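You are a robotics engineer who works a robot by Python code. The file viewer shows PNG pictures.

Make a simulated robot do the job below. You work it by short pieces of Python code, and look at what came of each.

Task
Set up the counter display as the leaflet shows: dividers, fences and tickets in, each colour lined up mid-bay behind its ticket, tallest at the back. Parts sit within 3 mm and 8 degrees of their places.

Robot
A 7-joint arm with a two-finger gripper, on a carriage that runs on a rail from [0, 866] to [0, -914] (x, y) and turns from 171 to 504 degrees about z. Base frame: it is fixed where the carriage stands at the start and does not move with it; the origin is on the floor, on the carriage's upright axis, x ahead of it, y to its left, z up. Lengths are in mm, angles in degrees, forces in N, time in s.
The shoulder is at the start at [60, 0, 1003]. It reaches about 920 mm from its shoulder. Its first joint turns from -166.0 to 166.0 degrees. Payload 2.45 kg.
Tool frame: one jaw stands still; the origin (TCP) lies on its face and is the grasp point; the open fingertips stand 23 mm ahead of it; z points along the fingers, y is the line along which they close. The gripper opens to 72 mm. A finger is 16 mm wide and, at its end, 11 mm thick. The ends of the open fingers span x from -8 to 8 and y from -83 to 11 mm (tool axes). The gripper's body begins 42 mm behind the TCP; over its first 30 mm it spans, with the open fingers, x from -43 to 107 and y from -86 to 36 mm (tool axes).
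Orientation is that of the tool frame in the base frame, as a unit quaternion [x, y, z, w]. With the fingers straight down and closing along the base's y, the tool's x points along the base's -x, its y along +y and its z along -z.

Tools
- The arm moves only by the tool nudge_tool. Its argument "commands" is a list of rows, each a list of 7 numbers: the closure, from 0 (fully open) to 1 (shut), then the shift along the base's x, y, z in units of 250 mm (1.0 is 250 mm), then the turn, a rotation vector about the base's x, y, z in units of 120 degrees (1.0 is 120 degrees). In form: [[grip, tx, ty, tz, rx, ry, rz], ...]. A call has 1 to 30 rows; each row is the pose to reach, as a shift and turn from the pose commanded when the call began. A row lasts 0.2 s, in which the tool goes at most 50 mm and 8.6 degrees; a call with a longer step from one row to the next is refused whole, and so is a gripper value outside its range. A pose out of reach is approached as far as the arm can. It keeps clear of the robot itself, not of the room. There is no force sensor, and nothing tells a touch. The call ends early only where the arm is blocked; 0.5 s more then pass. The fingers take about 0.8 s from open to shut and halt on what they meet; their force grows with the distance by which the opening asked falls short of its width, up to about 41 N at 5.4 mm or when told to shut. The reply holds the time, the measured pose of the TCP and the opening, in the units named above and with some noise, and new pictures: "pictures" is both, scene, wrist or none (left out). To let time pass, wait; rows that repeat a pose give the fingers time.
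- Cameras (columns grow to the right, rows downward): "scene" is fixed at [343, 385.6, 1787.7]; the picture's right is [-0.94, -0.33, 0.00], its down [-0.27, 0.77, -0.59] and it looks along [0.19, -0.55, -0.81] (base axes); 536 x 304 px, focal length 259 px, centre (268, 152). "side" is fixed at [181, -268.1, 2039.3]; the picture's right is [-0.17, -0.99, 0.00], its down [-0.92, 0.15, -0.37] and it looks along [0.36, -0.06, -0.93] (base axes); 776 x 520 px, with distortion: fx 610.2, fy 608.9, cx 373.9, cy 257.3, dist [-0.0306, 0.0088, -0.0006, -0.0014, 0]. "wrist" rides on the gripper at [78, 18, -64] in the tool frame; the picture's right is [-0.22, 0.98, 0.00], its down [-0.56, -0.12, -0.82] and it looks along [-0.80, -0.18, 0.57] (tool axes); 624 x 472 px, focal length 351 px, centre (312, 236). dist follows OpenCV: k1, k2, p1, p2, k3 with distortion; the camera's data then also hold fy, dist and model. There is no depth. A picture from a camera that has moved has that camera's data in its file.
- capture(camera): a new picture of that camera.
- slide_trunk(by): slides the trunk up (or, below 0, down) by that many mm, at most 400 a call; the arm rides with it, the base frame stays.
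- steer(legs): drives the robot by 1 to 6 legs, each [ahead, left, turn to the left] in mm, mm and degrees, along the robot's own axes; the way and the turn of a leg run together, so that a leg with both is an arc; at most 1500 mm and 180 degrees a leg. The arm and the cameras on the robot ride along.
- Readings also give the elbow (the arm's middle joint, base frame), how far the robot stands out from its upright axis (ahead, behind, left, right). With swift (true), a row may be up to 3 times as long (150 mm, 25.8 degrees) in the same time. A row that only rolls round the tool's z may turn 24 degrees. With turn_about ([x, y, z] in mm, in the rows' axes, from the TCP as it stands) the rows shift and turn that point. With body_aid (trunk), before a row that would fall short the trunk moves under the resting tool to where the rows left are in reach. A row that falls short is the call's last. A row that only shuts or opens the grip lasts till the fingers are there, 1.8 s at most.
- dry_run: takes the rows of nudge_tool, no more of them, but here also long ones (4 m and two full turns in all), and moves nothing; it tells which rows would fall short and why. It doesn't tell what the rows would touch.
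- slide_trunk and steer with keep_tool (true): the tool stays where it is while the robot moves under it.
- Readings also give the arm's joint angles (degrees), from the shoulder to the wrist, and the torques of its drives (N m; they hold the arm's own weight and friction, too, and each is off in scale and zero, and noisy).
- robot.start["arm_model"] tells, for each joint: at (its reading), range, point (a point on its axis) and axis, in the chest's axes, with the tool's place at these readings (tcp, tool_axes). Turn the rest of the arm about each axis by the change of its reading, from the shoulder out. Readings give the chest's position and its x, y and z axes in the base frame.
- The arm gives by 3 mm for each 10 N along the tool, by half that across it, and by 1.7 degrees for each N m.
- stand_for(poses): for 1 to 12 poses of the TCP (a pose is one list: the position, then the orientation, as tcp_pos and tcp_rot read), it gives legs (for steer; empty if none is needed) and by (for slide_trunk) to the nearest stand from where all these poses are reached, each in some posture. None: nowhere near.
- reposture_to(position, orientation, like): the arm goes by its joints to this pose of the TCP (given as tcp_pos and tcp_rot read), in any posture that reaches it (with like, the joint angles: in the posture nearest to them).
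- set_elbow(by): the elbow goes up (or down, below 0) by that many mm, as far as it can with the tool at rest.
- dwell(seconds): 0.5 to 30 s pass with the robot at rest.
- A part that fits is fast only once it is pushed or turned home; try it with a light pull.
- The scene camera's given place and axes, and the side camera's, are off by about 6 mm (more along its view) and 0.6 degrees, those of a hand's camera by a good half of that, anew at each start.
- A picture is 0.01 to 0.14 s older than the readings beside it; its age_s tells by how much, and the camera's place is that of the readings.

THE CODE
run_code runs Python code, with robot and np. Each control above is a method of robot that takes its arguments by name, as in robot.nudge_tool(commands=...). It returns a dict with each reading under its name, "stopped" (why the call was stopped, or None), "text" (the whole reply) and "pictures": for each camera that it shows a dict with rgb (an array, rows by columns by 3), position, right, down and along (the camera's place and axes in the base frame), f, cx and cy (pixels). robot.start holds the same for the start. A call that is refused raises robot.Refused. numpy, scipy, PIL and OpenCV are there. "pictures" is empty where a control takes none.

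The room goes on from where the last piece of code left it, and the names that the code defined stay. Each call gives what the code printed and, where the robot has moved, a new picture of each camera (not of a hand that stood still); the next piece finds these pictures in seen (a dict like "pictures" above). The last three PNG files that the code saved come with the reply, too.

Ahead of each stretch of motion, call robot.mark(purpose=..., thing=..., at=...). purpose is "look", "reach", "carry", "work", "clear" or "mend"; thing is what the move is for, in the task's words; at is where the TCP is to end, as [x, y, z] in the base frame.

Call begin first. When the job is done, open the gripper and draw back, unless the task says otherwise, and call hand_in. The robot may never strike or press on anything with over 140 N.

Request:
begin()

```text
The code runs in /workdir/runs/start0.
time_s: 0.0
tcp_pos: [201.4, -385.3, 1163.3]
tcp_rot: [0.0, 1.0, 0.001, 0.0]
finger_gap: 71.9
joint angles: [76.7, 7.3, 7.7, 99.2, -26.6, 87.5, -94.4]
joint torques: [-0.63, -14.09, 0.19, -8.37, -0.1, -0.06, 0.04]
elbow: [86.6, -85.5, 1401.0]
trunk travel left (down, up): [-486.0, 104.0]
robot x, y, heading: [2.5, -0.1, -0.1]
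stands out: [260.0, 228.0, 1076.0, 1124.0]
chest position: [-0.6, 0.1, 1003.6]
chest axes: [[1.0, 0.0, 0.0], [0.0, 1.0, 0.0], [0.0, 0.0, 1.0]]
at 0 s; pictures: scene, wrist, side
```

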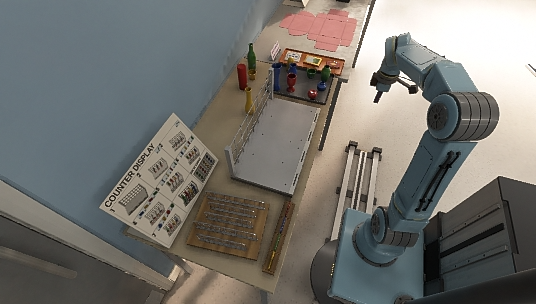

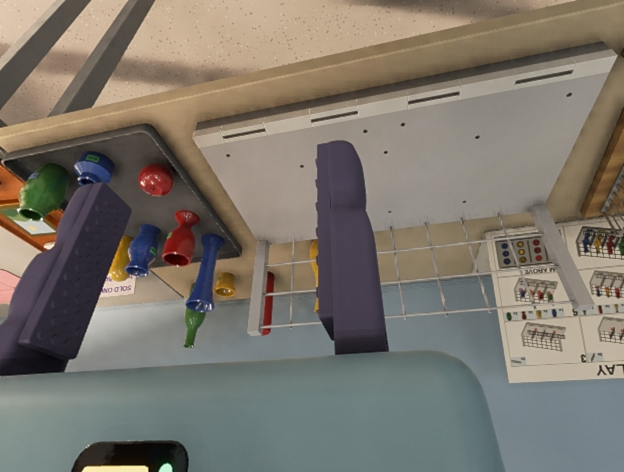

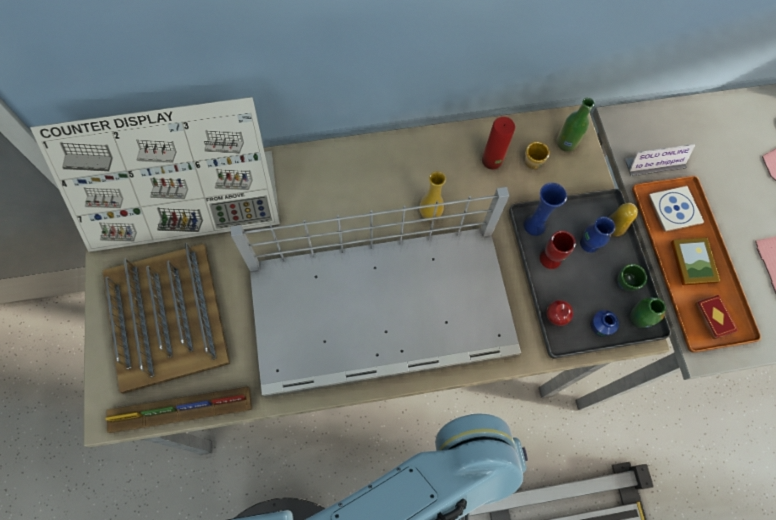

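```python
from PIL import Image
import cv2, json
s=robot.start
for k,v in s.items():
    if k!='pictures': print(k, v)
for k,p in s['pictures'].items():
    print(k,{a:b for a,b in p.items() if a!='rgb'})
def crop(p,box,sc,name):
    im=Image.fromarray(p['rgb'] if isinstance(p,dict) else p).crop(box)
    im=im.resize((int(im.width*sc),int(im.height*sc)),Image.BICUBIC); im.save(name)
P0=s['pictures']
crop(P0['side'],(20,85,290,260),5,'a.png')
crop(P0['side'],(80,230,290,450),5,'b.png')
crop(P0['side'],(400,80,776,380),4,'c.png')
```

```text
stopped None
text time_s: 0.0
tcp_pos: [201.4, -385.3, 1163.3]
tcp_rot: [0.0, 1.0, 0.001, 0.0]
finger_gap: 71.9
joint angles: [76.7, 7.3, 7.7, 99.2, -26.6, 87.5, -94.4]
joint torques: [-0.63, -14.09, 0.19, -8.37, -0.1, -0.06, 0.04]
elbow: [86.6, -85.5, 1401.0]
trunk travel left (down, up): [-486.0, 104.0]
robot x, y, heading: [2.5, -0.1, -0.1]
stands out: [260.0, 228.0, 1076.0, 1124.0]
chest position: [-0.6, 0.1, 1003.6]
chest axes: [[1.0, 0.0, 0.0], [0.0, 1.0, 0.0], [0.0, 0.0, 1.0]]
time_s 0.0
tcp_pos [201.4, -385.3, 1163.3]
tcp_rot [0.0, 1.0, 0.001, 0.0]
finger_gap 71.9
joint angles [76.7, 7.3, 7.7, 99.2, -26.6, 87.5, -94.4]
joint torques [-0.63, -14.09, 0.19, -8.37, -0.1, -0.06, 0.04]
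elbow [86.6, -85.5, 1401.0]
trunk travel left (down, up) [-486.0, 104.0]
robot x, y, heading [2.5, -0.1, -0.1]
stands out [260.0, 228.0, 1076.0, 1124.0]
chest position [-0.6, 0.1, 1003.6]
chest axes [[1.0, 0.0, 0.0], [0.0, 1.0, 0.0], [0.0, 0.0, 1.0]]
arm_model {'at': [76.74, 7.3, 7.65, 99.21, -26.59, 87.48, -94.44], 'range': [[-164.0, 164.0], [-84.0, 118.0], [-147.0, 147.0], [2.0, 147.0], [-164.0, 164.0], [-164.0, 164.0], [-172.0, 172.0]], 'point': [[60.0, 0.0, -168.4], [60.0, 0.0, 0.0], [63.6, -15.1, 120.8], [85.4, -85.7, 397.8], [124.6, -188.8, 405.1], [200.8, -386.0, 342.7], [200.8, -386.0, 272.7]], 'axis': [[0.0, 0.0, -1.0], [0.9733, 0.2294, 0.0], [0.0292, -0.1237, 0.9919], [0.9344, 0.3559, 0.0169], [0.3459, -0.8945, -0.2831], [0.8633, -0.067, -0.5002], [0.0, -0.0001, -1.0]], 'slides': [False, False, False, False, False, False, False], 'tcp': [200.8, -386.0, 161.1], 'tool_axes': [[-1.0, -0.0001, 0.0], [-0.0001, 1.0, -0.0001], [0.0, -0.0001, -1.0]]}
scene {'position': array([ 343. ,  385.6, 1787.7]), 'right': array([-0.9438, -0.3305,  0.    ]), 'down': array([-0.2679,  0.765 , -0.5857]), 'along': array([ 0.1936, -0.5528, -0.8105]), 'f': 258.7, 'cx': 268.0, 'cy': 152.0, 'age_s': 0.073}
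wrist {'position': array([ 122. , -368.5, 1228. ]), 'right': array([2.177e-01, 9.761e-01, 8.000e-04]), 'down': array([ 0.5593, -0.1254,  0.8194]), 'along': array([ 0.7999, -0.178 , -0.5732]), 'f': 350.8, 'cx': 312.0, 'cy': 236.0, 'age_s': 0.055}
side {'position': array([ 181. , -268.1, 2039.3]), 'right': array([-0.1657, -0.9862,  0.    ]), 'down': array([-0.9162,  0.154 , -0.3699]), 'along': array([ 0.3648, -0.0613, -0.9291]), 'f': 610.2, 'cx': 373.9, 'cy': 257.3, 'fy': 608.9, 'dist': array([-0.0306,  0.0088, -0.0006, -0.0014,  0.    ]), 'model': 'radial', 'age_s': 0.108}
at 0 s; pictures: a.png, b.png, c.png
```

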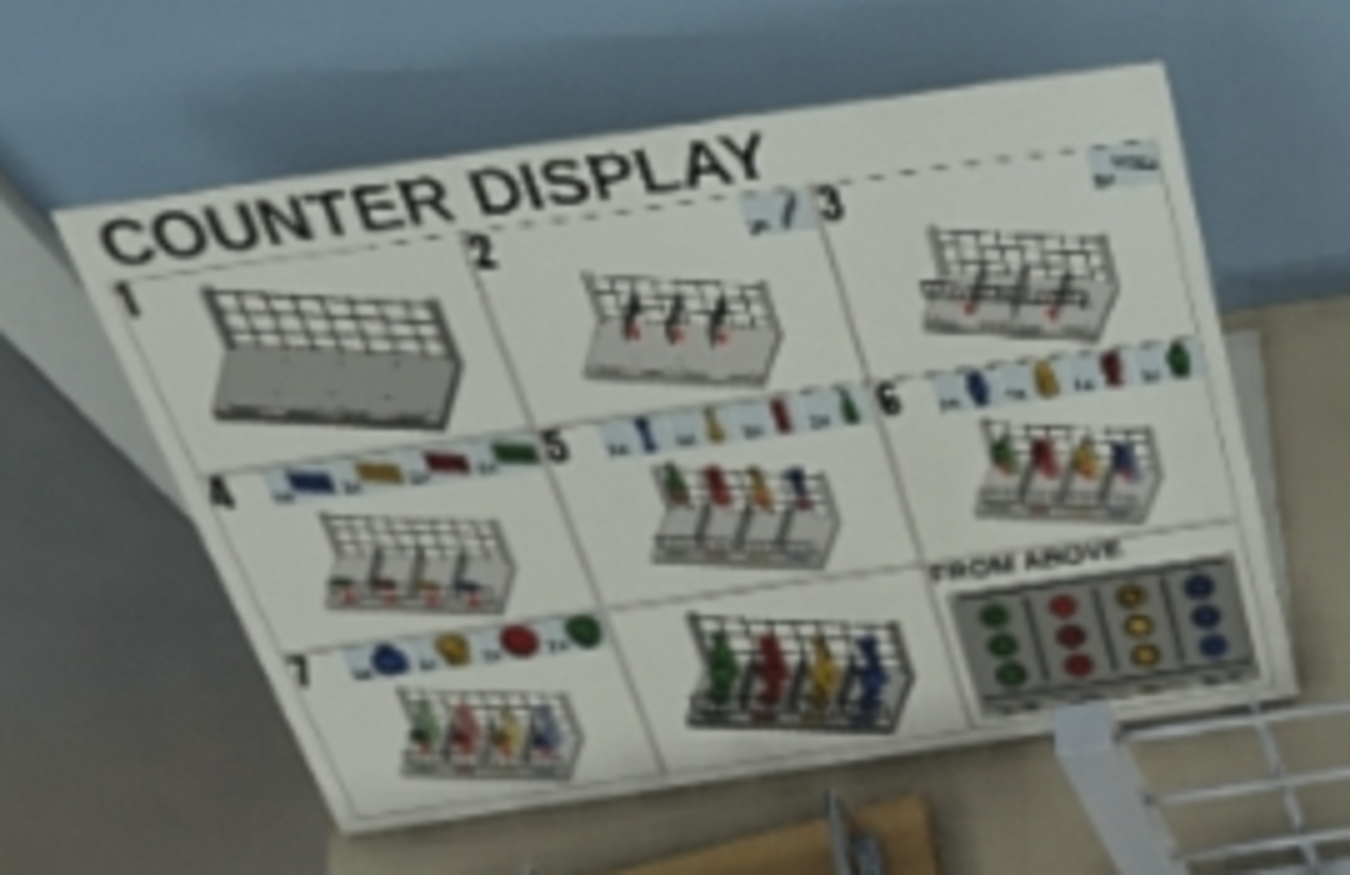

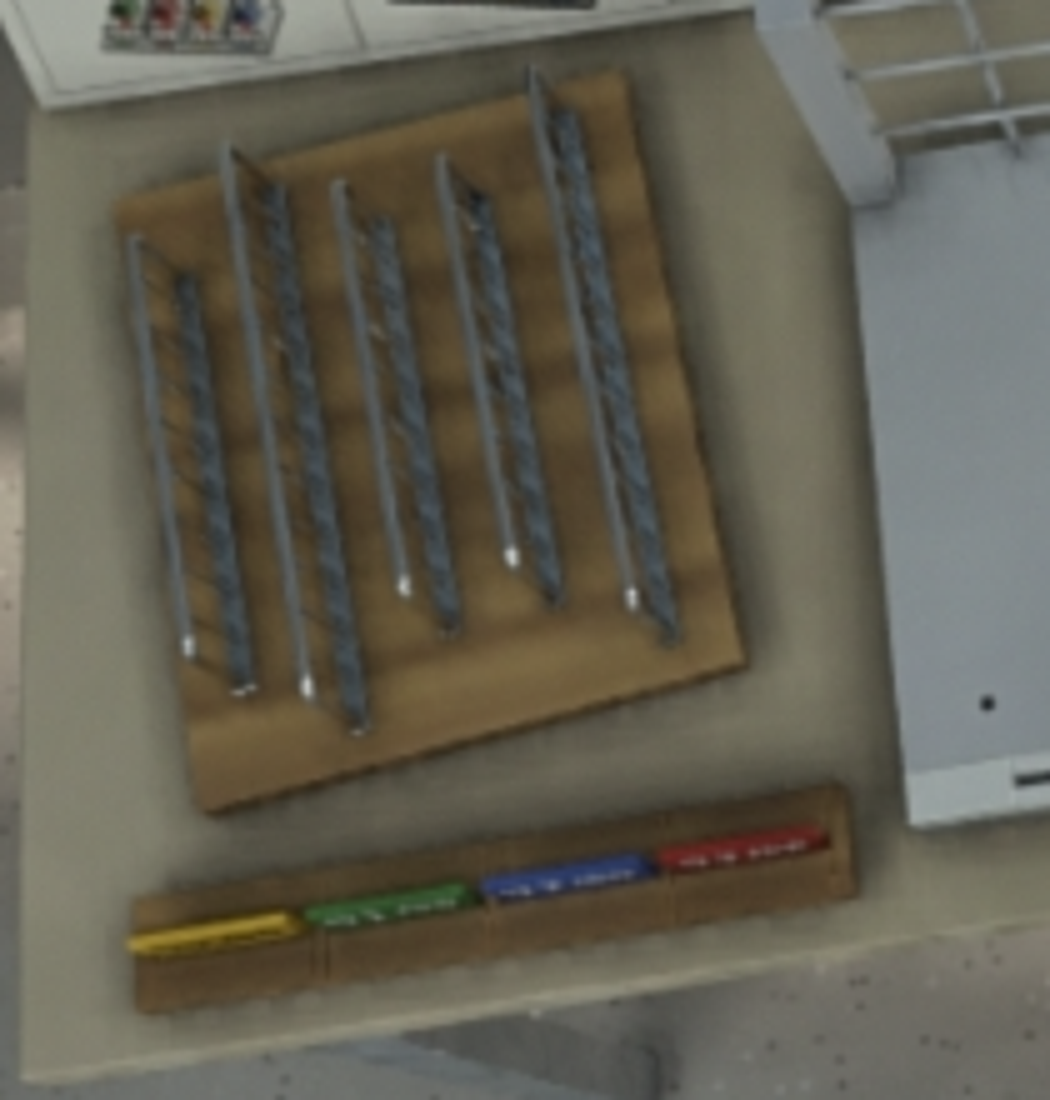

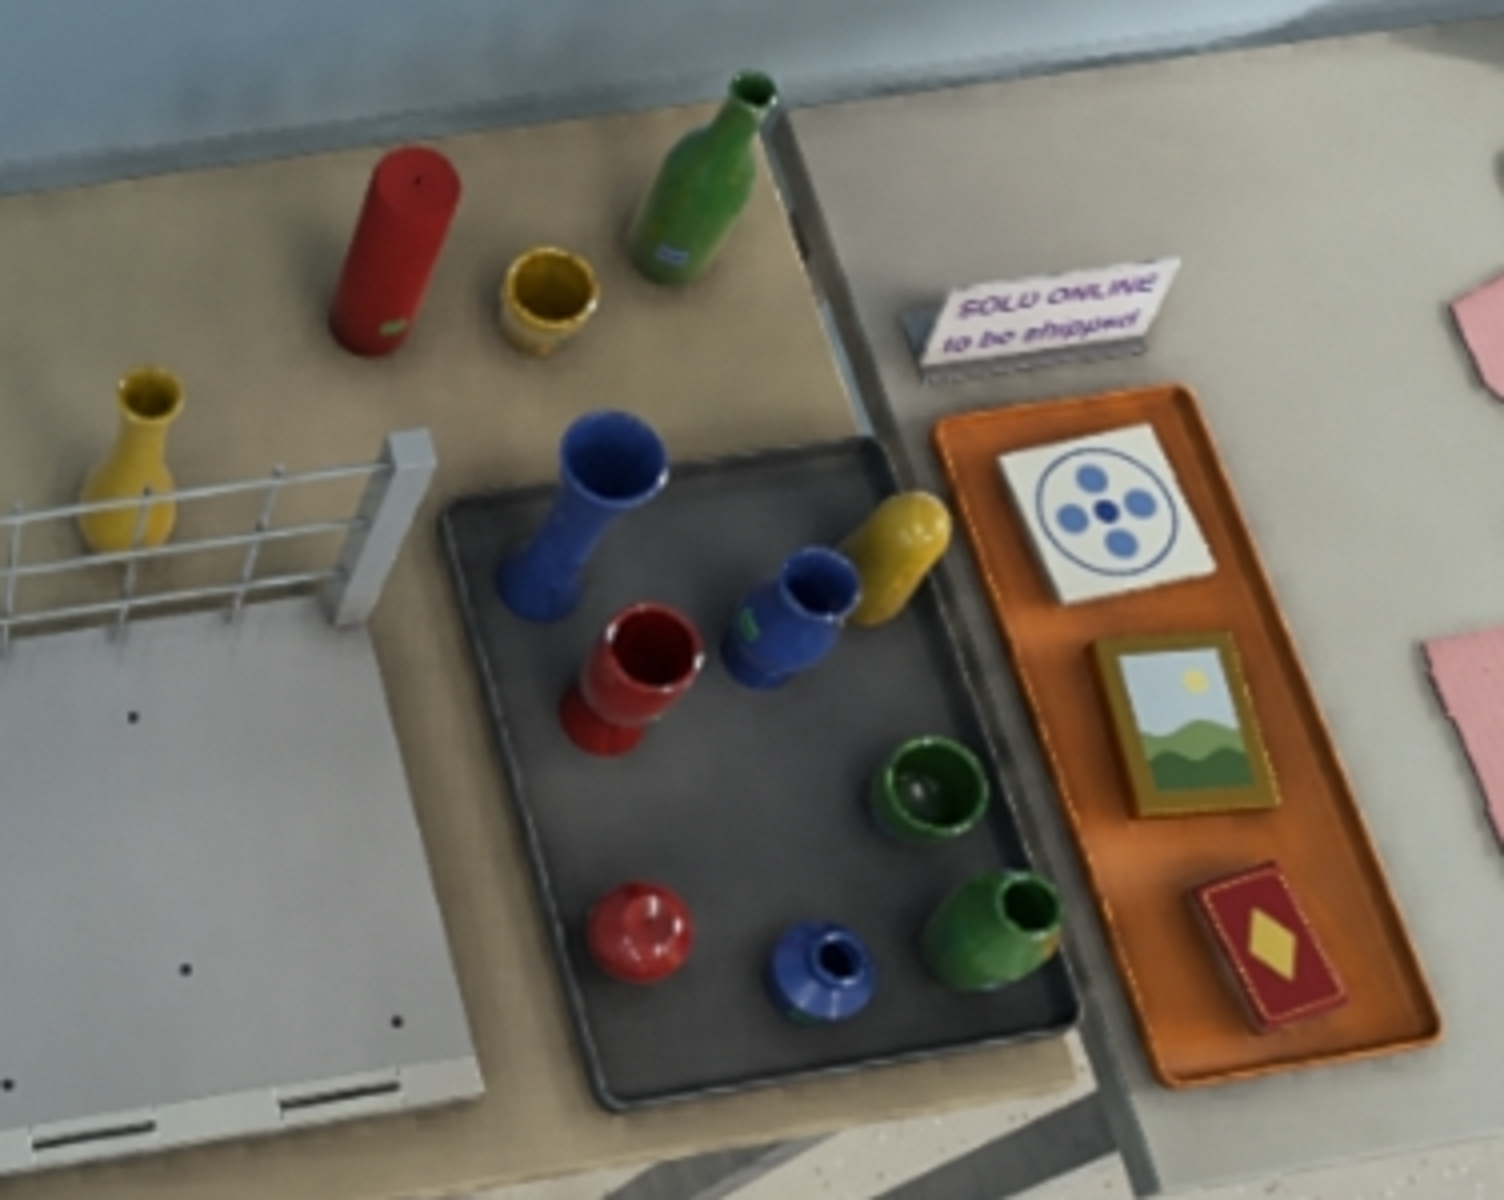

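```python
from scipy.spatial.transform import Rotation as Rot
def cap(cam,n=1):
    ims=[];p=None;ps=[]
    for i in range(n):
        r=robot.capture(camera=cam); p=r['pictures'][cam]; ims.append(p['rgb'].astype(np.float32)); ps.append(p)
    q=dict(p); q['rgb']=np.clip(np.mean(ims,0)+.5,0,255).astype(np.uint8); q['fl']=np.mean(ims,0)
    for k in ('position','right','down','along'): q[k]=np.mean([x[k] for x in ps],0)
    q['r']={k:v for k,v in r.items() if k not in('pictures','text')}
    return q
S0=cap('side',8); C0=cap('scene',8); W0=cap('wrist',8)
print(S0['r'])
crop(S0,(225,180,530,400),5,'a.png')
crop(C0,(90,20,360,290),5,'b.png')
crop(W0,(0,0,624,400),2.5,'c.png')
```

```text
{'stopped': None, 'taken': ''}
at 0 s; pictures: a.png, b.png, c.png
```

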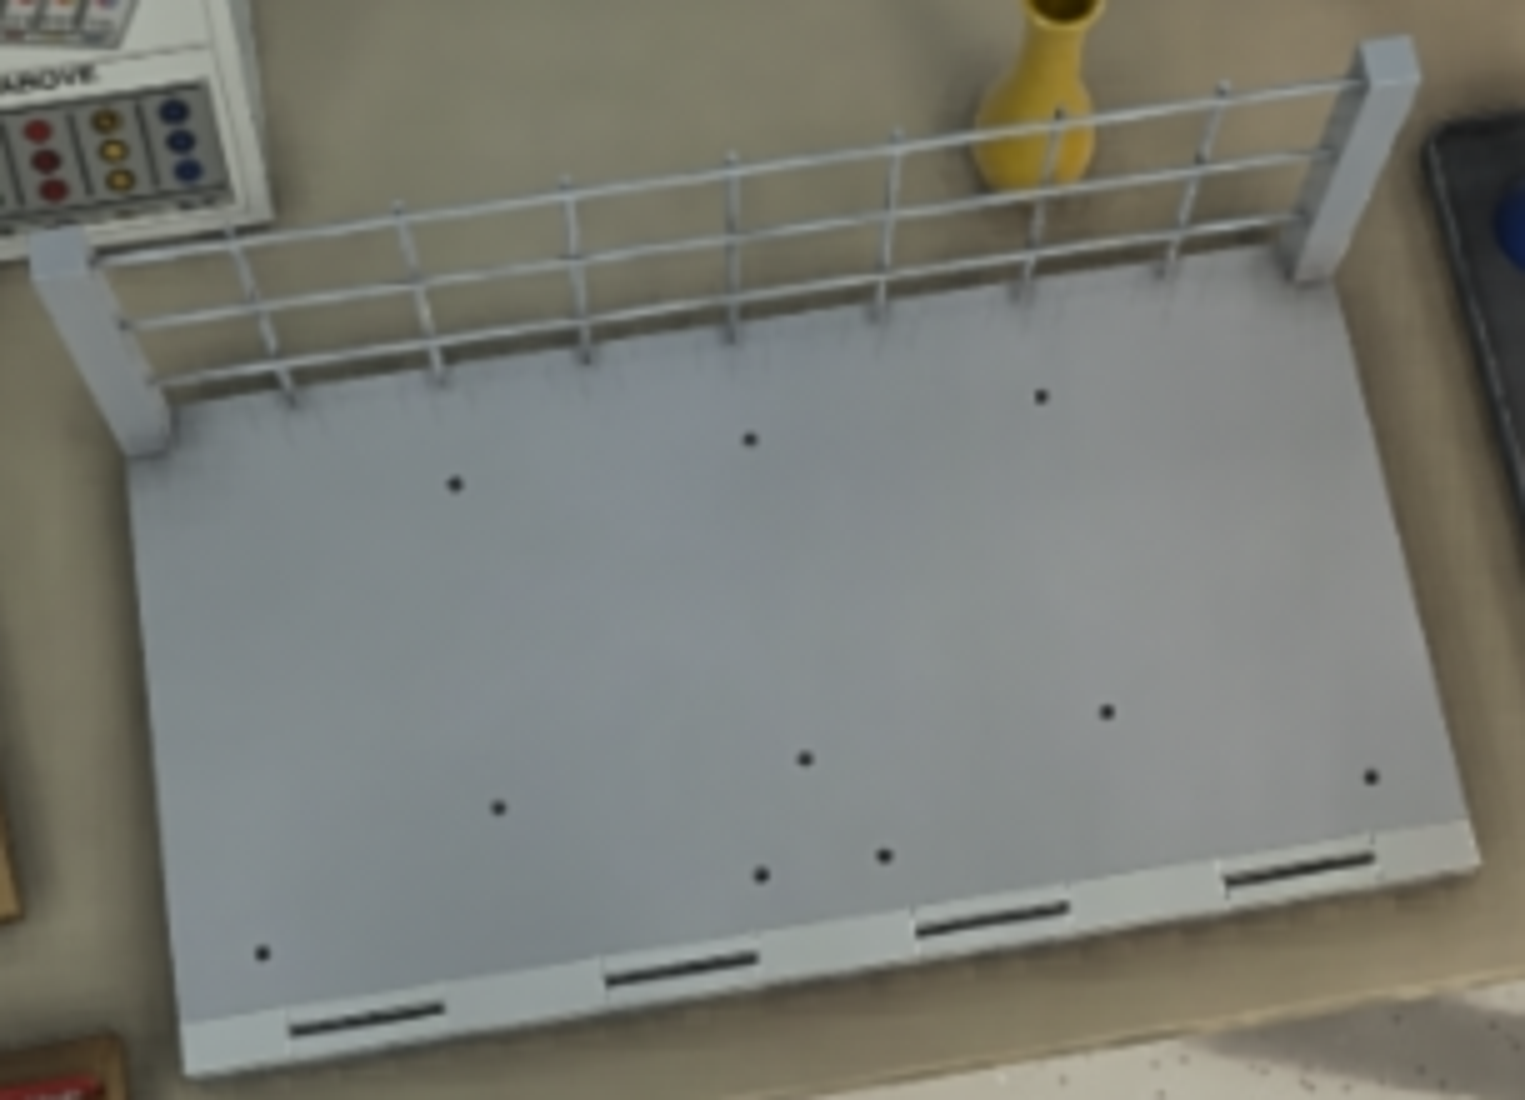

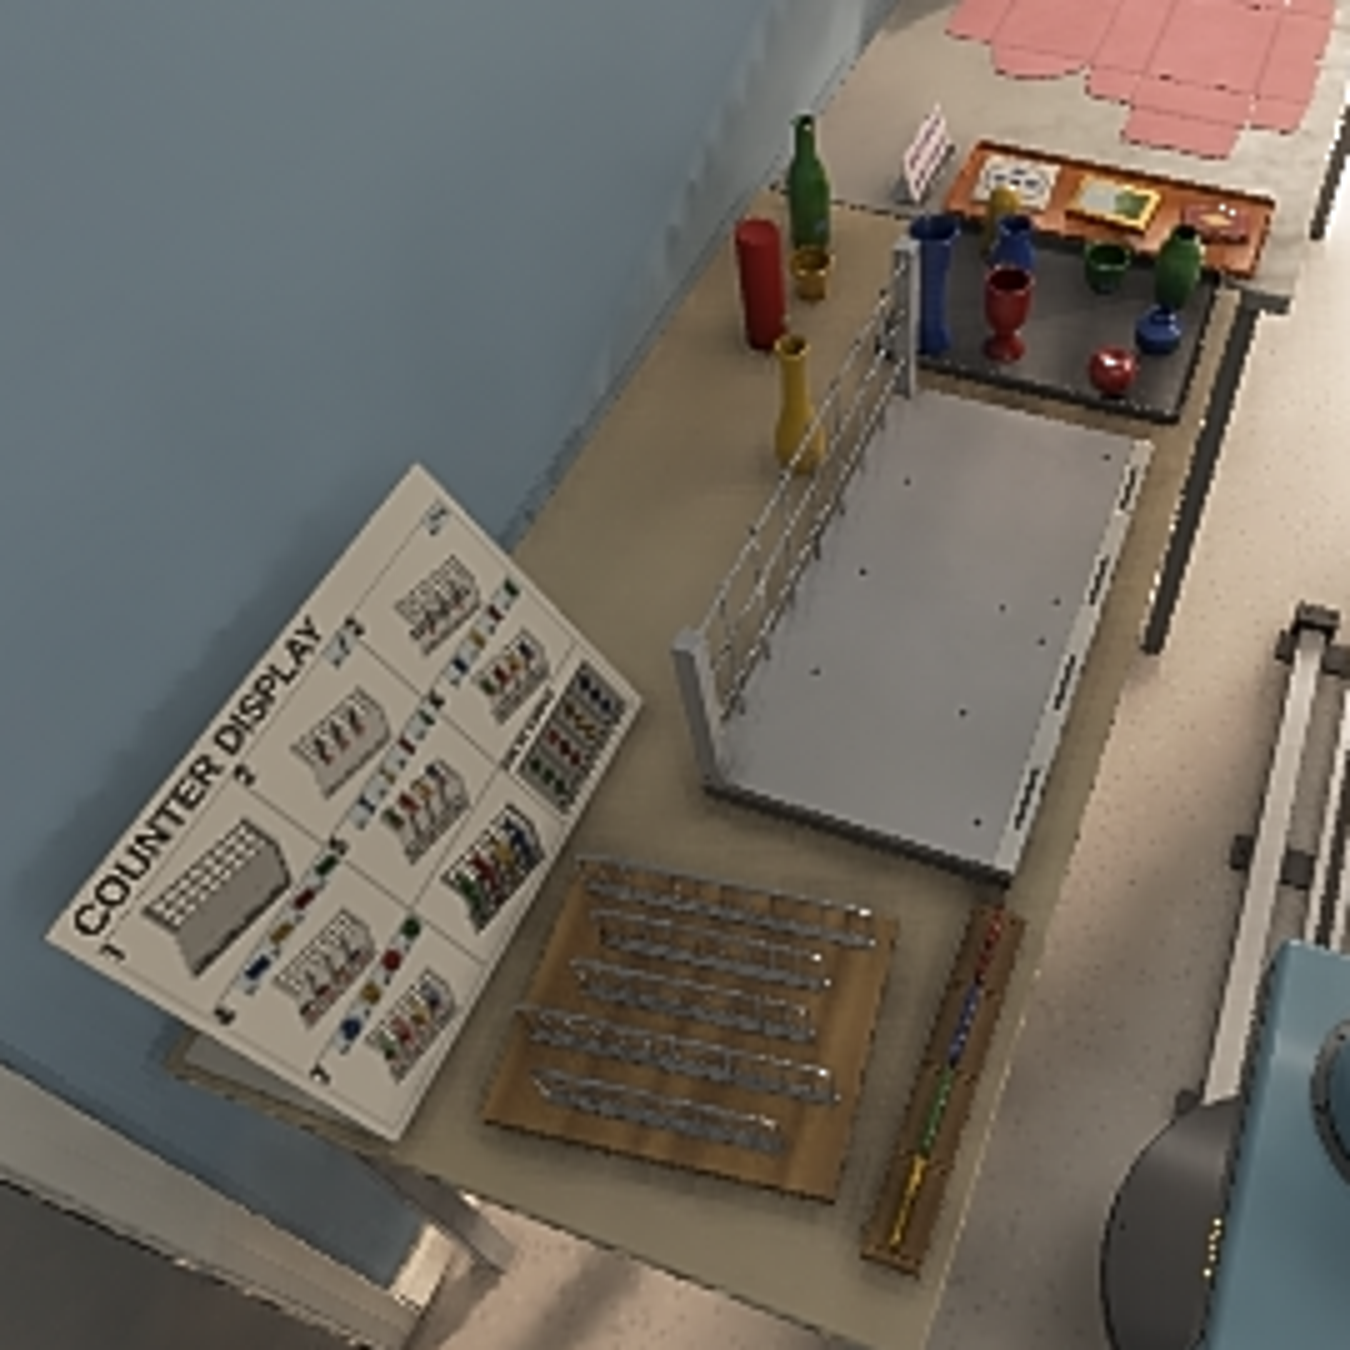

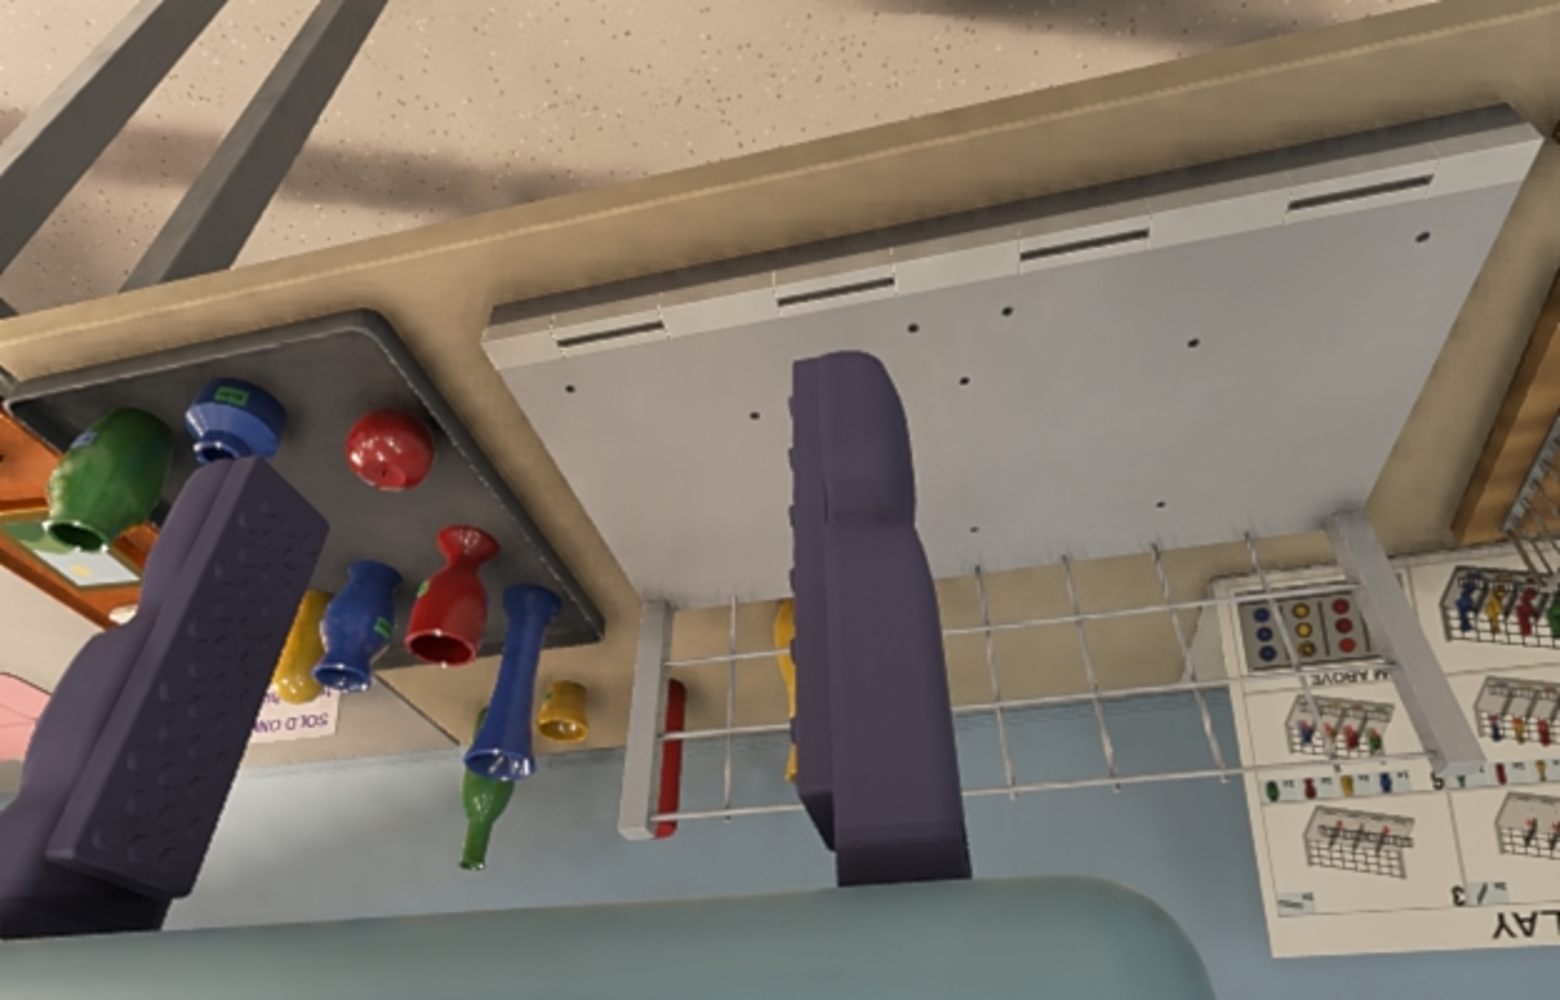

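```python
from scipy.optimize import least_squares
np.set_printoptions(precision=2,suppress=True,linewidth=150)
# pixel convention: continuous coords, pixel i spans [i,i+1]
def camR(p):
    R=np.array([p['right'],p['down'],p['along']],float)
    u,_,vt=np.linalg.svd(R); return u@vt
def proj(p,X):
    X=np.atleast_2d(np.array(X,float)); c=(X-p['position'])@camR(p).T
    x=c[:,0]/c[:,2]; y=c[:,1]/c[:,2]
    if 'dist' in p:
        k1,k2,p1,p2,k3=p['dist']; r2=x*x+y*y; d=1+k1*r2+k2*r2**2+k3*r2**3
        x,y=x*d+2*p1*x*y+p2*(r2+2*x*x), y*d+p1*(r2+2*y*y)+2*p2*x*y
    return np.c_[p['f']*x+p['cx'],p.get('fy',p['f'])*y+p['cy']]
def ray(p,uv):
    x=(uv[0]-p['cx'])/p['f']; y=(uv[1]-p['cy'])/p.get('fy',p['f'])
    if 'dist' in p:
        x,y=cv2.undistortPoints(np.array([[[x,y]]],float),np.eye(3),np.array(p['dist']))[0,0]
    d=camR(p).T@np.array([x,y,1.]); return d/np.linalg.norm(d)
def onz(p,uv,z):
    d=ray(p,uv); o=np.array(p['position']); return o+d*(z-o[2])/d[2]
def onplane(p,uv,X0,n):
    d=ray(p,uv); o=np.array(p['position']); return o+d*((np.array(X0)-o)@n)/(d@n)
def tri(obs):
    A=np.zeros((3,3));b=np.zeros(3)
    for p,uv in obs:
        d=ray(p,uv);M=np.eye(3)-np.outer(d,d);A+=M;b+=M@p['position']
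    X=np.linalg.solve(A,b)
    r=least_squares(lambda X:np.concatenate([proj(p,X)[0]-uv for p,uv in obs]),X)
    return r.x,r.fun
def spot(p,uv,r=4):
    im=(p['fl'] if 'fl' in p else p['rgb']).astype(float).mean(2)
    u,v=uv
    for it in range(3):
        i,j=int(u),int(v)
        w=im[j-r:j+r+1,i-r:i+r+1]
        bg=np.median(np.r_[w[0],w[-1],w[:,0],w[:,-1]])
        d=np.clip(bg-w,0,None); d=np.clip(d-0.2*d.max(),0,None)
        yy,xx=np.mgrid[j-r:j+r+1,i-r:i+r+1]
        u=(d*xx).sum()/d.sum()+.5; v=(d*yy).sum()/d.sum()+.5
    return np.array([u,v])
hs={'bL':(455,484),'bM':(750,439),'bR':(1041,397),'fL':(498,807),'fM':(805,759),'fR':(1107,712),'F1':(262,953),'F2':(761,875),'F3':(884,856),'F4':(1371,777)}
hc={'bL':(815,672),'bM':(863,571),'bR':(907,481),'fL':(963,712),'fM':(1002,607),'F1':(977,822),'F2':(1042,641),'F3':(1057,601),'F4':(1106,457)}
hw={'bL':(1160,504),'bM':(974,529),'fL':(1192,343),'fM':(964,381),'fR':(754,415),'F1':(1423,237),'F2':(1007,311),'F3':(912,328),'F4':(570,389)}
HS={k:spot(S0,(225+v[0]/5,180+v[1]/5)) for k,v in hs.items()}
HC={k:spot(C0,(90+v[0]/5,20+v[1]/5),2) for k,v in hc.items()}
HW={k:spot(W0,(v[0]/2.5,v[1]/2.5)) for k,v in hw.items()}
for k in HS:
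    obs=[(S0,HS[k])]+([(C0,HC[k])] if k in HC else [])+([(W0,HW[k])] if k in HW else [])
    X,r=tri(obs); print(k,X,r)
    if k in HW: print('    sw',*tri([(S0,HS[k]),(W0,HW[k])]))
```

```text
bL [ 625.53 -217.15  839.58] [-1.54  1.6  -0.27  1.69 -1.69  1.45]
    sw [ 627.8  -216.03  836.36] [-2.07  1.2  -1.64  0.76]
bM [ 627.07 -342.39  837.38] [-1.48  0.96 -0.29  1.41 -1.61  1.05]
    sw [ 628.94 -341.97  834.68] [-1.82  0.62 -1.52  0.48]
bR [ 624.16 -469.17  846.02] [ 0.    0.03 -0.06 -0.04]
fL [ 485.02 -216.4   839.33] [-1.41  1.88  0.38  2.54 -1.42  1.59]
    sw [ 486.96 -215.09  835.64] [-2.04  1.49 -1.36  0.76]
fM [ 486.64 -341.54  836.92] [-1.43  1.16  0.08  2.28 -1.45  1.22]
    sw [ 488.61 -341.02  833.26] [-1.87  0.73 -1.32  0.46]
fR [ 488.8  -467.43  832.46] [-1.37  0.12 -1.02  0.17]
    sw [ 488.8  -467.43  832.46] [-1.37  0.12 -1.02  0.17]
F1 [ 439.83 -116.59  840.69] [-1.42  2.97  0.64  2.65 -1.28  1.9 ]
    sw [ 441.64 -114.61  836.97] [-2.23  2.59 -1.31  1.1 ]
F2 [ 441.94 -316.31  837.14] [-1.35  1.41  0.04  2.1  -1.27  1.19]
    sw [ 443.96 -315.68  833.27] [-1.83  0.89 -1.2   0.49]
F3 [ 442.15 -366.51  836.76] [-1.15  1.08 -0.15  1.91 -1.14  0.99]
    sw [ 444.22 -366.25  832.9 ] [-1.54  0.53 -1.04  0.33]
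F4 [ 443.38 -568.34  834.03] [-0.82  0.12 -0.15  1.68 -0.91  0.52]
    sw [ 444.52 -568.86  831.56] [-0.93 -0.16 -0.69  0.01]
at 0 s; pictures: none, as the robot has not moved
```

```python
for i in range(4):
    r=robot.capture(camera='wrist'); p=r['pictures']['wrist']; print(p['position'],p['right'].round(4).tolist(),p['along'].round(4).tolist(), list(r.keys()))
print([m for m in dir(robot) if not m.startswith('_')])
def rectify(p,corners,W,H,name=None):
    M=cv2.getPerspectiveTransform(np.float32(corners)-.5,np.float32([[0,0],[W,0],[W,H],[0,H]]))
    im=cv2.warpPerspective(p['rgb'],M,(W,H),flags=cv2.INTER_CUBIC)
    if name: Image.fromarray(im).save(name)
    return im
lc=np.array([(52,211),(1162,62),(1298,693),(343,833)])/5+(20,85)
rectify(S0,lc,1500,1050,'a.png')
crop(S0,(95,235,260,440),7,'b.png')
crop(C0,(180,180,305,280),11,'c.png')
```

```text
[ 122.  -368.5 1228. ] [0.2177, 0.9761, 0.0008] [0.7999, -0.178, -0.5732] ['stopped', 'text', 'taken', 'pictures']
[ 122.  -368.5 1228. ] [0.2177, 0.9761, 0.0008] [0.7999, -0.178, -0.5732] ['stopped', 'text', 'taken', 'pictures']
[ 122.  -368.5 1228. ] [0.2177, 0.9761, 0.0008] [0.7999, -0.178, -0.5732] ['stopped', 'text', 'taken', 'pictures']
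[ 122.  -368.5 1228. ] [0.2177, 0.9761, 0.0008] [0.7999, -0.178, -0.5732] ['stopped', 'text', 'taken', 'pictures']
['Refused', 'start']
at 0 s; pictures: a.png, b.png, c.png
```

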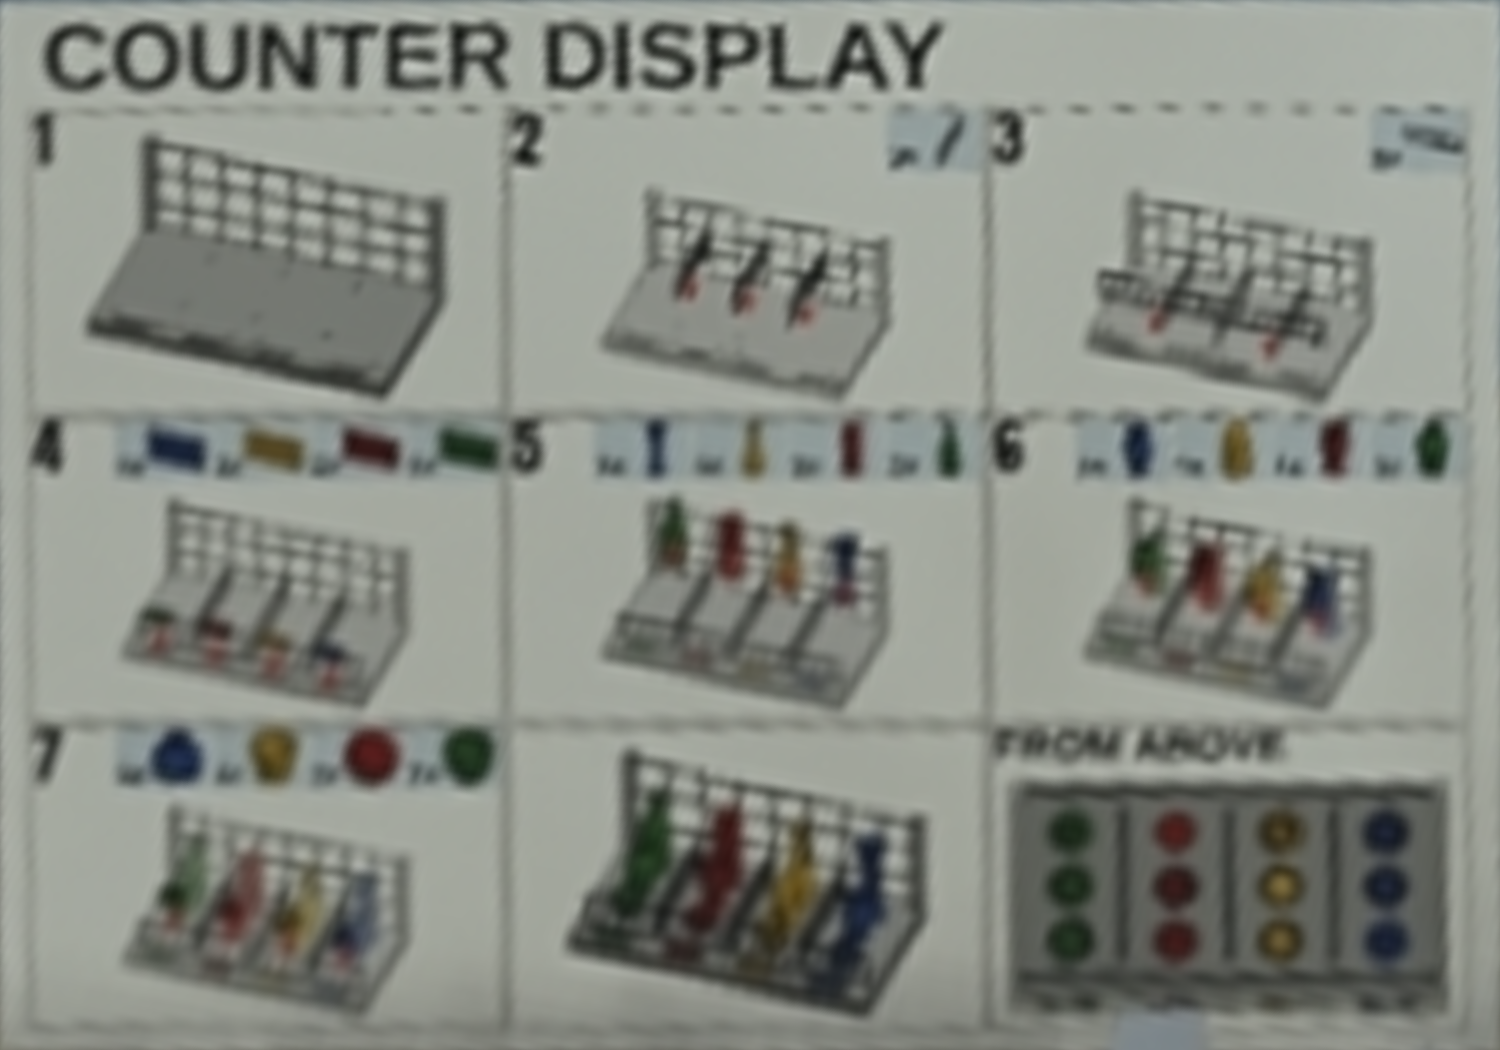

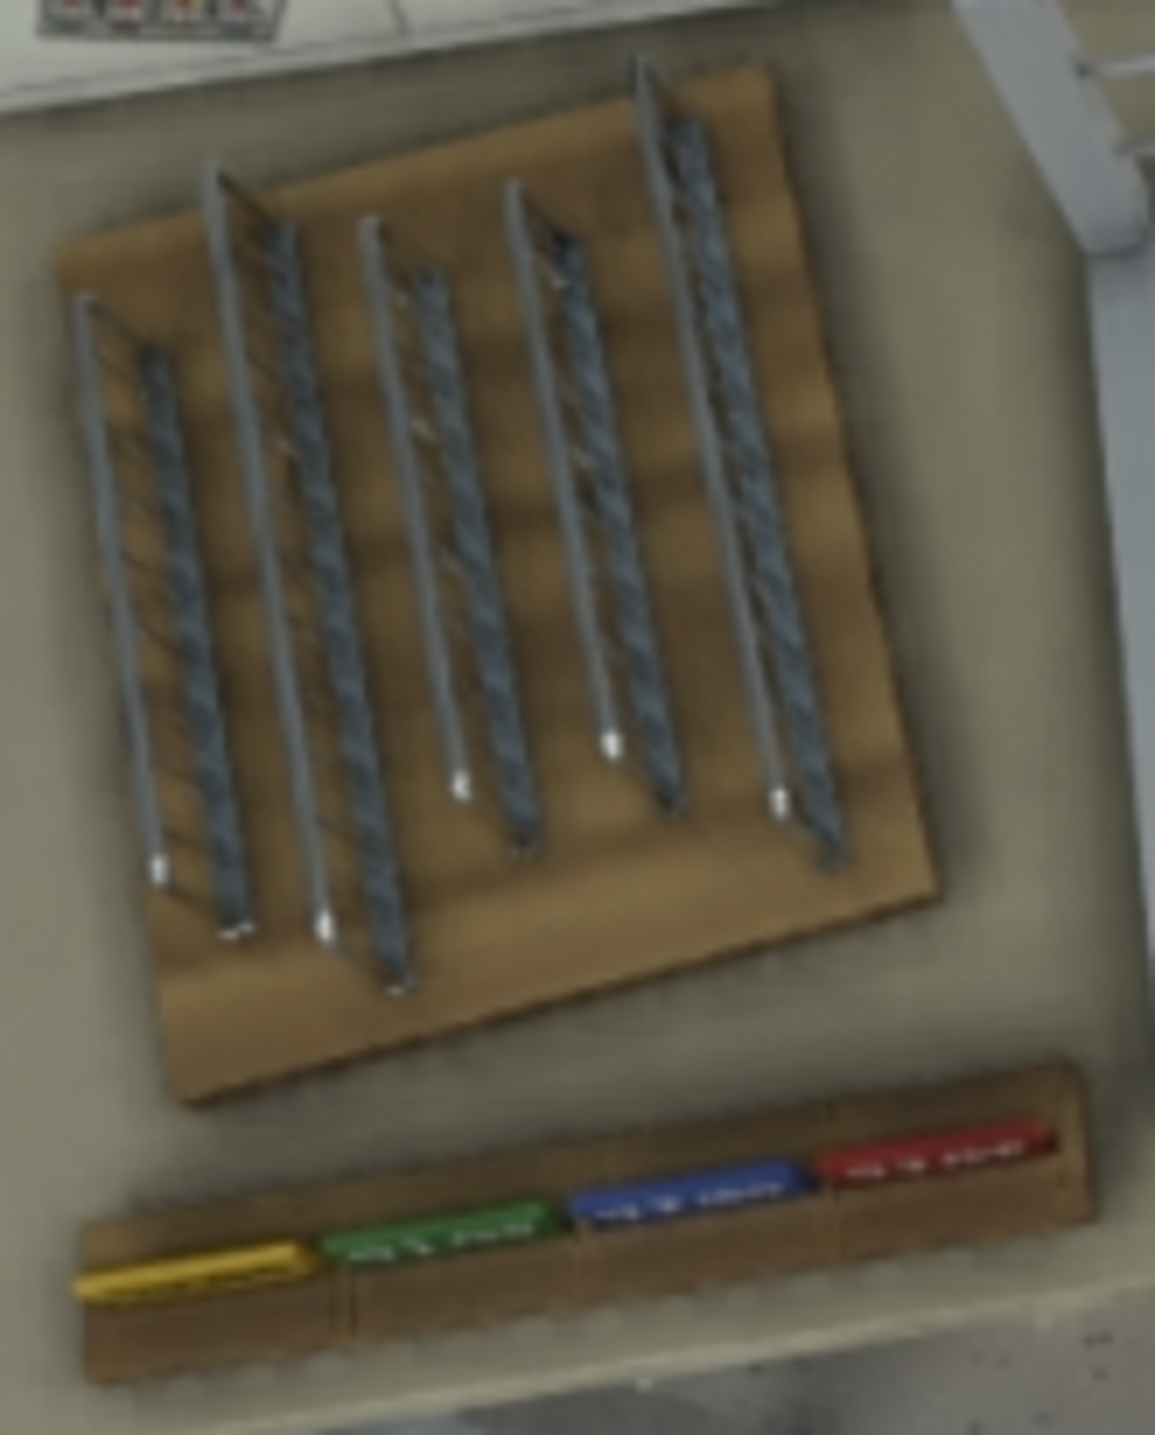

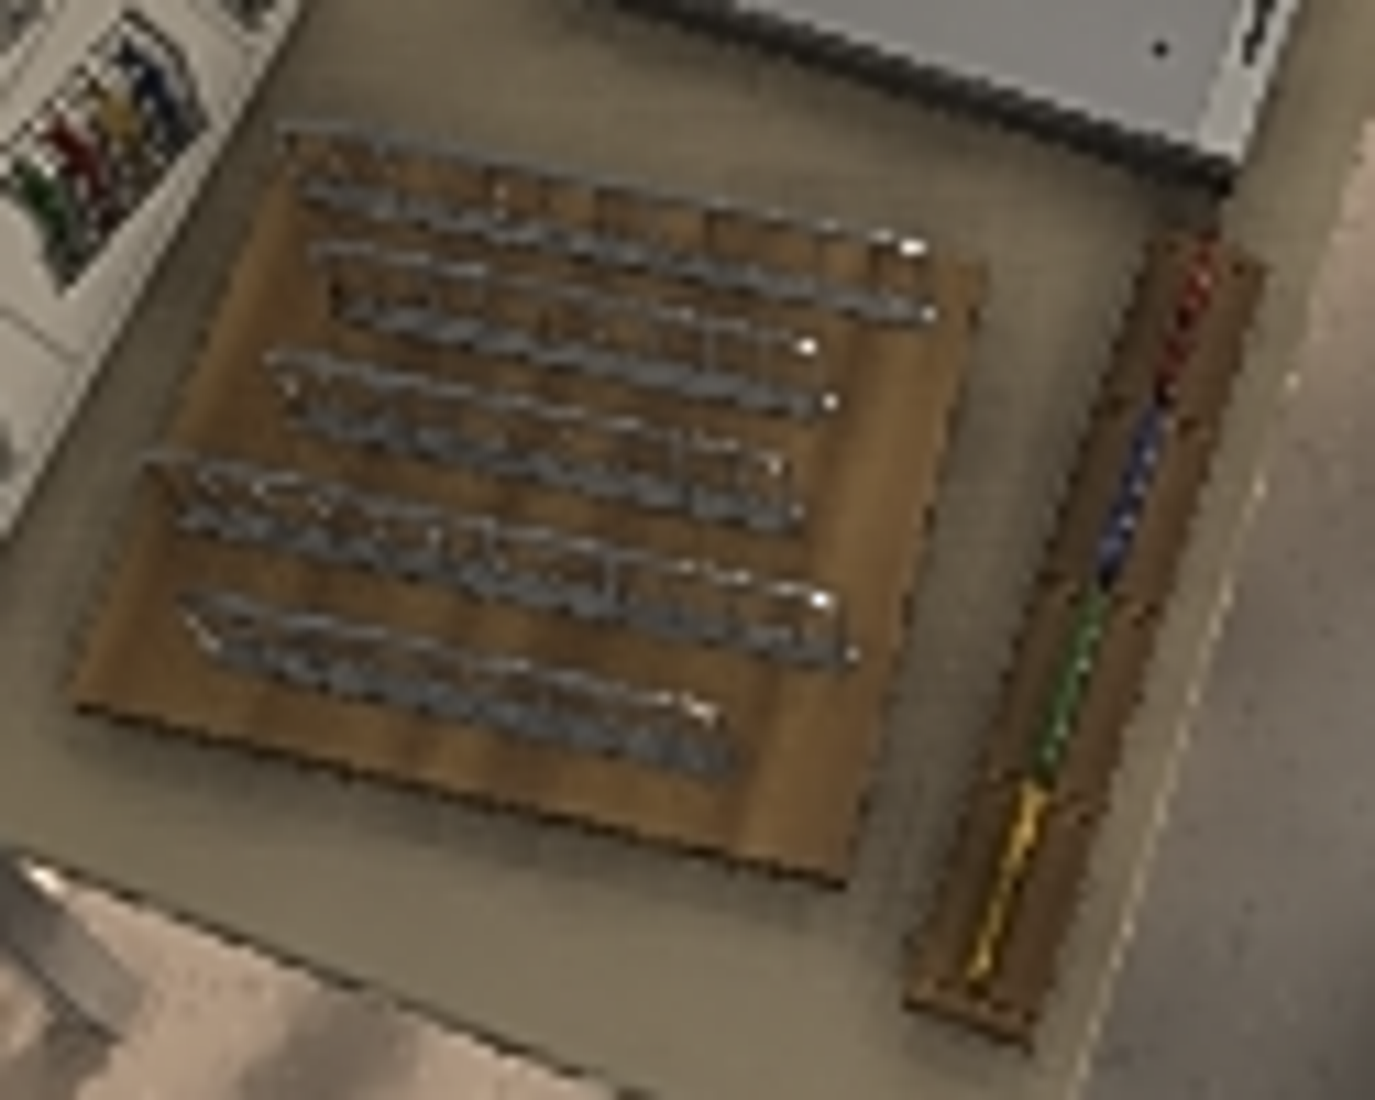

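```python
def corr(p,c):
    # c: dx,dy,dz (camera axes, mm), rotvec (camera axes, deg)
    R=camR(p); q=dict(p)
    q['position']=np.array(p['position'])+R.T@c[:3]
    R2=(R.T@Rot.from_rotvec(np.radians(c[3:6])).as_matrix()).T
    q['right'],q['down'],q['along']=R2
    return q
PAT={'bL':(185,125),'bM':(185,0),'bR':(185,-125),'fL':(45,125),'fM':(45,0),'fR':(45,-125),'F1':(0,225),'F2':(0,25),'F3':(0,-25),'F4':(0,-225)}
def basept(B,uv,h=0):
    a=np.radians(B[3]); return np.array([B[0]+np.cos(a)*uv[0]-np.sin(a)*uv[1],B[1]+np.sin(a)*uv[0]+np.cos(a)*uv[1],B[2]+h])
def res(x):
    B=x[:4];cs=x[4:10];cc=x[10:16];cw=x[16:22];r=[]
    for P,H,c,sg in((S0,HS,cs,.15),(C0,HC,cc,.3),(W0,HW,cw,.15)):
        q=corr(P,c)
        for k in H: r+=list((proj(q,basept(B,PAT[k]))[0]-H[k])/sg)
    r+=list(cs/[4,4,7,.4,.4,.4])+list(cc/[4,4,7,.4,.4,.4])+list(cw/[2.5,2.5,3,.3,.3,.3])
    return np.array(r)
o=least_squares(res,np.r_[442,-341,836,0,np.zeros(18)])
print(o.x[:4],o.x[4:].reshape(3,6)); print(o.fun); print(np.sqrt(np.diag(np.linalg.inv(o.jac.T@o.jac)))[:4])
B=o.x[:4];CS=o.x[4:10];CC=o.x[10:16];CW=o.x[16:22]
S=corr(S0,CS);C=corr(C0,CC);W=corr(W0,CW)
sb=lambda u,v:np.array([95+u/7,235+v/7]); cb=lambda u,v:np.array([180+u/11,180+v/11])
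pts={'f1 topback':((640,58),(283,128)),'f1 topfront':((779,800),(912,246)),'d1 tb':((513,183),(312,248)),'d1 tf':((611,744),(807,346)),
'd2 tb':((369,220),(268,355)),'d2 tf':((461,785),(775,462)),'f2 tb':((213,168),(143,457)),'f2 tf':((324,927),(821,599)),'d3 tb':((85,298),(180,597)),'d3 tf':((159,868),(703,708)),
'f1 bf':((836,865),(930,313)),'d1 bf':((675,810),(830,401)),'d3 bf':((235,932),(735,760)),
'board1':((938,890),(985,262)),'board2':((183,1100),(845,880)),'board3':((55,245),(72,705)),
'hold1':((1092,1215),(1270,262)),'hold2':((88,1382),(1030,1040)),'ytick':((76,1285),(975,975)),'rtick':((1040,1128),(1205,240))}
for k,(a,b) in pts.items(): print(k,*tri([(S,sb(*a)),(C,cb(*b))]))
```

```text
[ 442.71 -344.26  837.86   -0.23] [[  1.23   1.37  -2.47   0.03  -0.08  -0.18]
 [  0.43   3.18 -13.01  -0.16  -0.09   0.14]
 [ -1.08   0.43   2.68  -0.2   -0.35   0.11]]
[ 0.45 -0.27 -0.37  0.57 -0.49 -0.36  0.23 -2.47 -0.54 -0.82 -0.1  -1.52  0.28  1.72 -0.06  0.98  0.69  0.54 -0.09  1.61 -0.24 -0.59  0.37 -1.01
 -1.27 -0.66  0.21  1.15  0.38  0.86  0.32  0.69  0.12 -0.05 -0.37 -0.28  0.43 -0.02 -0.49 -0.68  0.57 -0.49 -0.9   2.02 -0.74  1.86  0.19  1.77
  0.43 -0.57  0.24 -1.25  0.39 -1.91  0.23 -0.62  0.31  0.34 -0.35  0.08 -0.21 -0.45  0.11  0.8  -1.86 -0.4  -0.23  0.35 -0.43  0.17  0.89 -0.67
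 -1.15  0.35]
[2.48 2.46 2.46 0.21]
f1 topback [729.68  34.54 878.16] [ 0.02  0.29 -0.46 -0.29]
f1 topfront [497.65   6.52 883.74] [-0.   -0.06  0.1   0.06]
d1 tb [696.34  73.44 878.12] [-0.   -0.01  0.01  0.01]
d1 tf [520.78  51.9  882.8 ] [ 0.    0.19 -0.31 -0.18]
d2 tb [690.6  114.78 880.75] [-0.01 -0.14  0.21  0.13]
d2 tf [515.73  93.47 883.19] [ 0.    0.15 -0.24 -0.14]
f2 tb [714.62 160.06 879.87] [ 0.    0.01 -0.01 -0.01]
f2 tf [482.31 131.7  884.27] [ 0.   -0.24  0.39  0.23]
d3 tb [679.92 197.66 879.59] [-0.01 -0.09  0.14  0.09]
d3 tf [505.6  175.99 885.05] [-0.   -0.14  0.22  0.13]
f1 bf [491.74   5.02 826.94] [-0.   -0.14  0.24  0.14]
d1 bf [514.24  49.11 830.27] [-0.   -0.05  0.09  0.05]
d3 bf [498.67 175.24 831.52] [ 0.   -0.2   0.32  0.18]
board1 [480.73 -22.48 822.3 ] [ 0.   -0.06  0.1   0.06]
board2 [454.95 195.44 819.1 ] [-0.    0.14 -0.22 -0.12]
board3 [721.63 229.15 823.57] [ 0.03  0.52 -0.76 -0.47]
hold1 [381.79 -57.7  820.77] [ 0.   -0.04  0.07  0.04]
hold2 [380.58 221.77 821.82] [ 0.01 -0.23  0.36  0.19]
ytick [402.53 214.34 847.95] [ 0.   -0.04  0.06  0.03]
rtick [404.82 -48.98 840.35] [ 0.   -0.13  0.24  0.13]
at 0 s; pictures: none, as the robot has not moved
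```

```python
crop(S0,(405,85,625,260),7,'a.png')
crop(S0,(500,170,690,370),7,'b.png')
crop(C0,(228,36,340,120),13,'c.png')
```

```text
at 0 s; pictures: a.png, b.png, c.png
```

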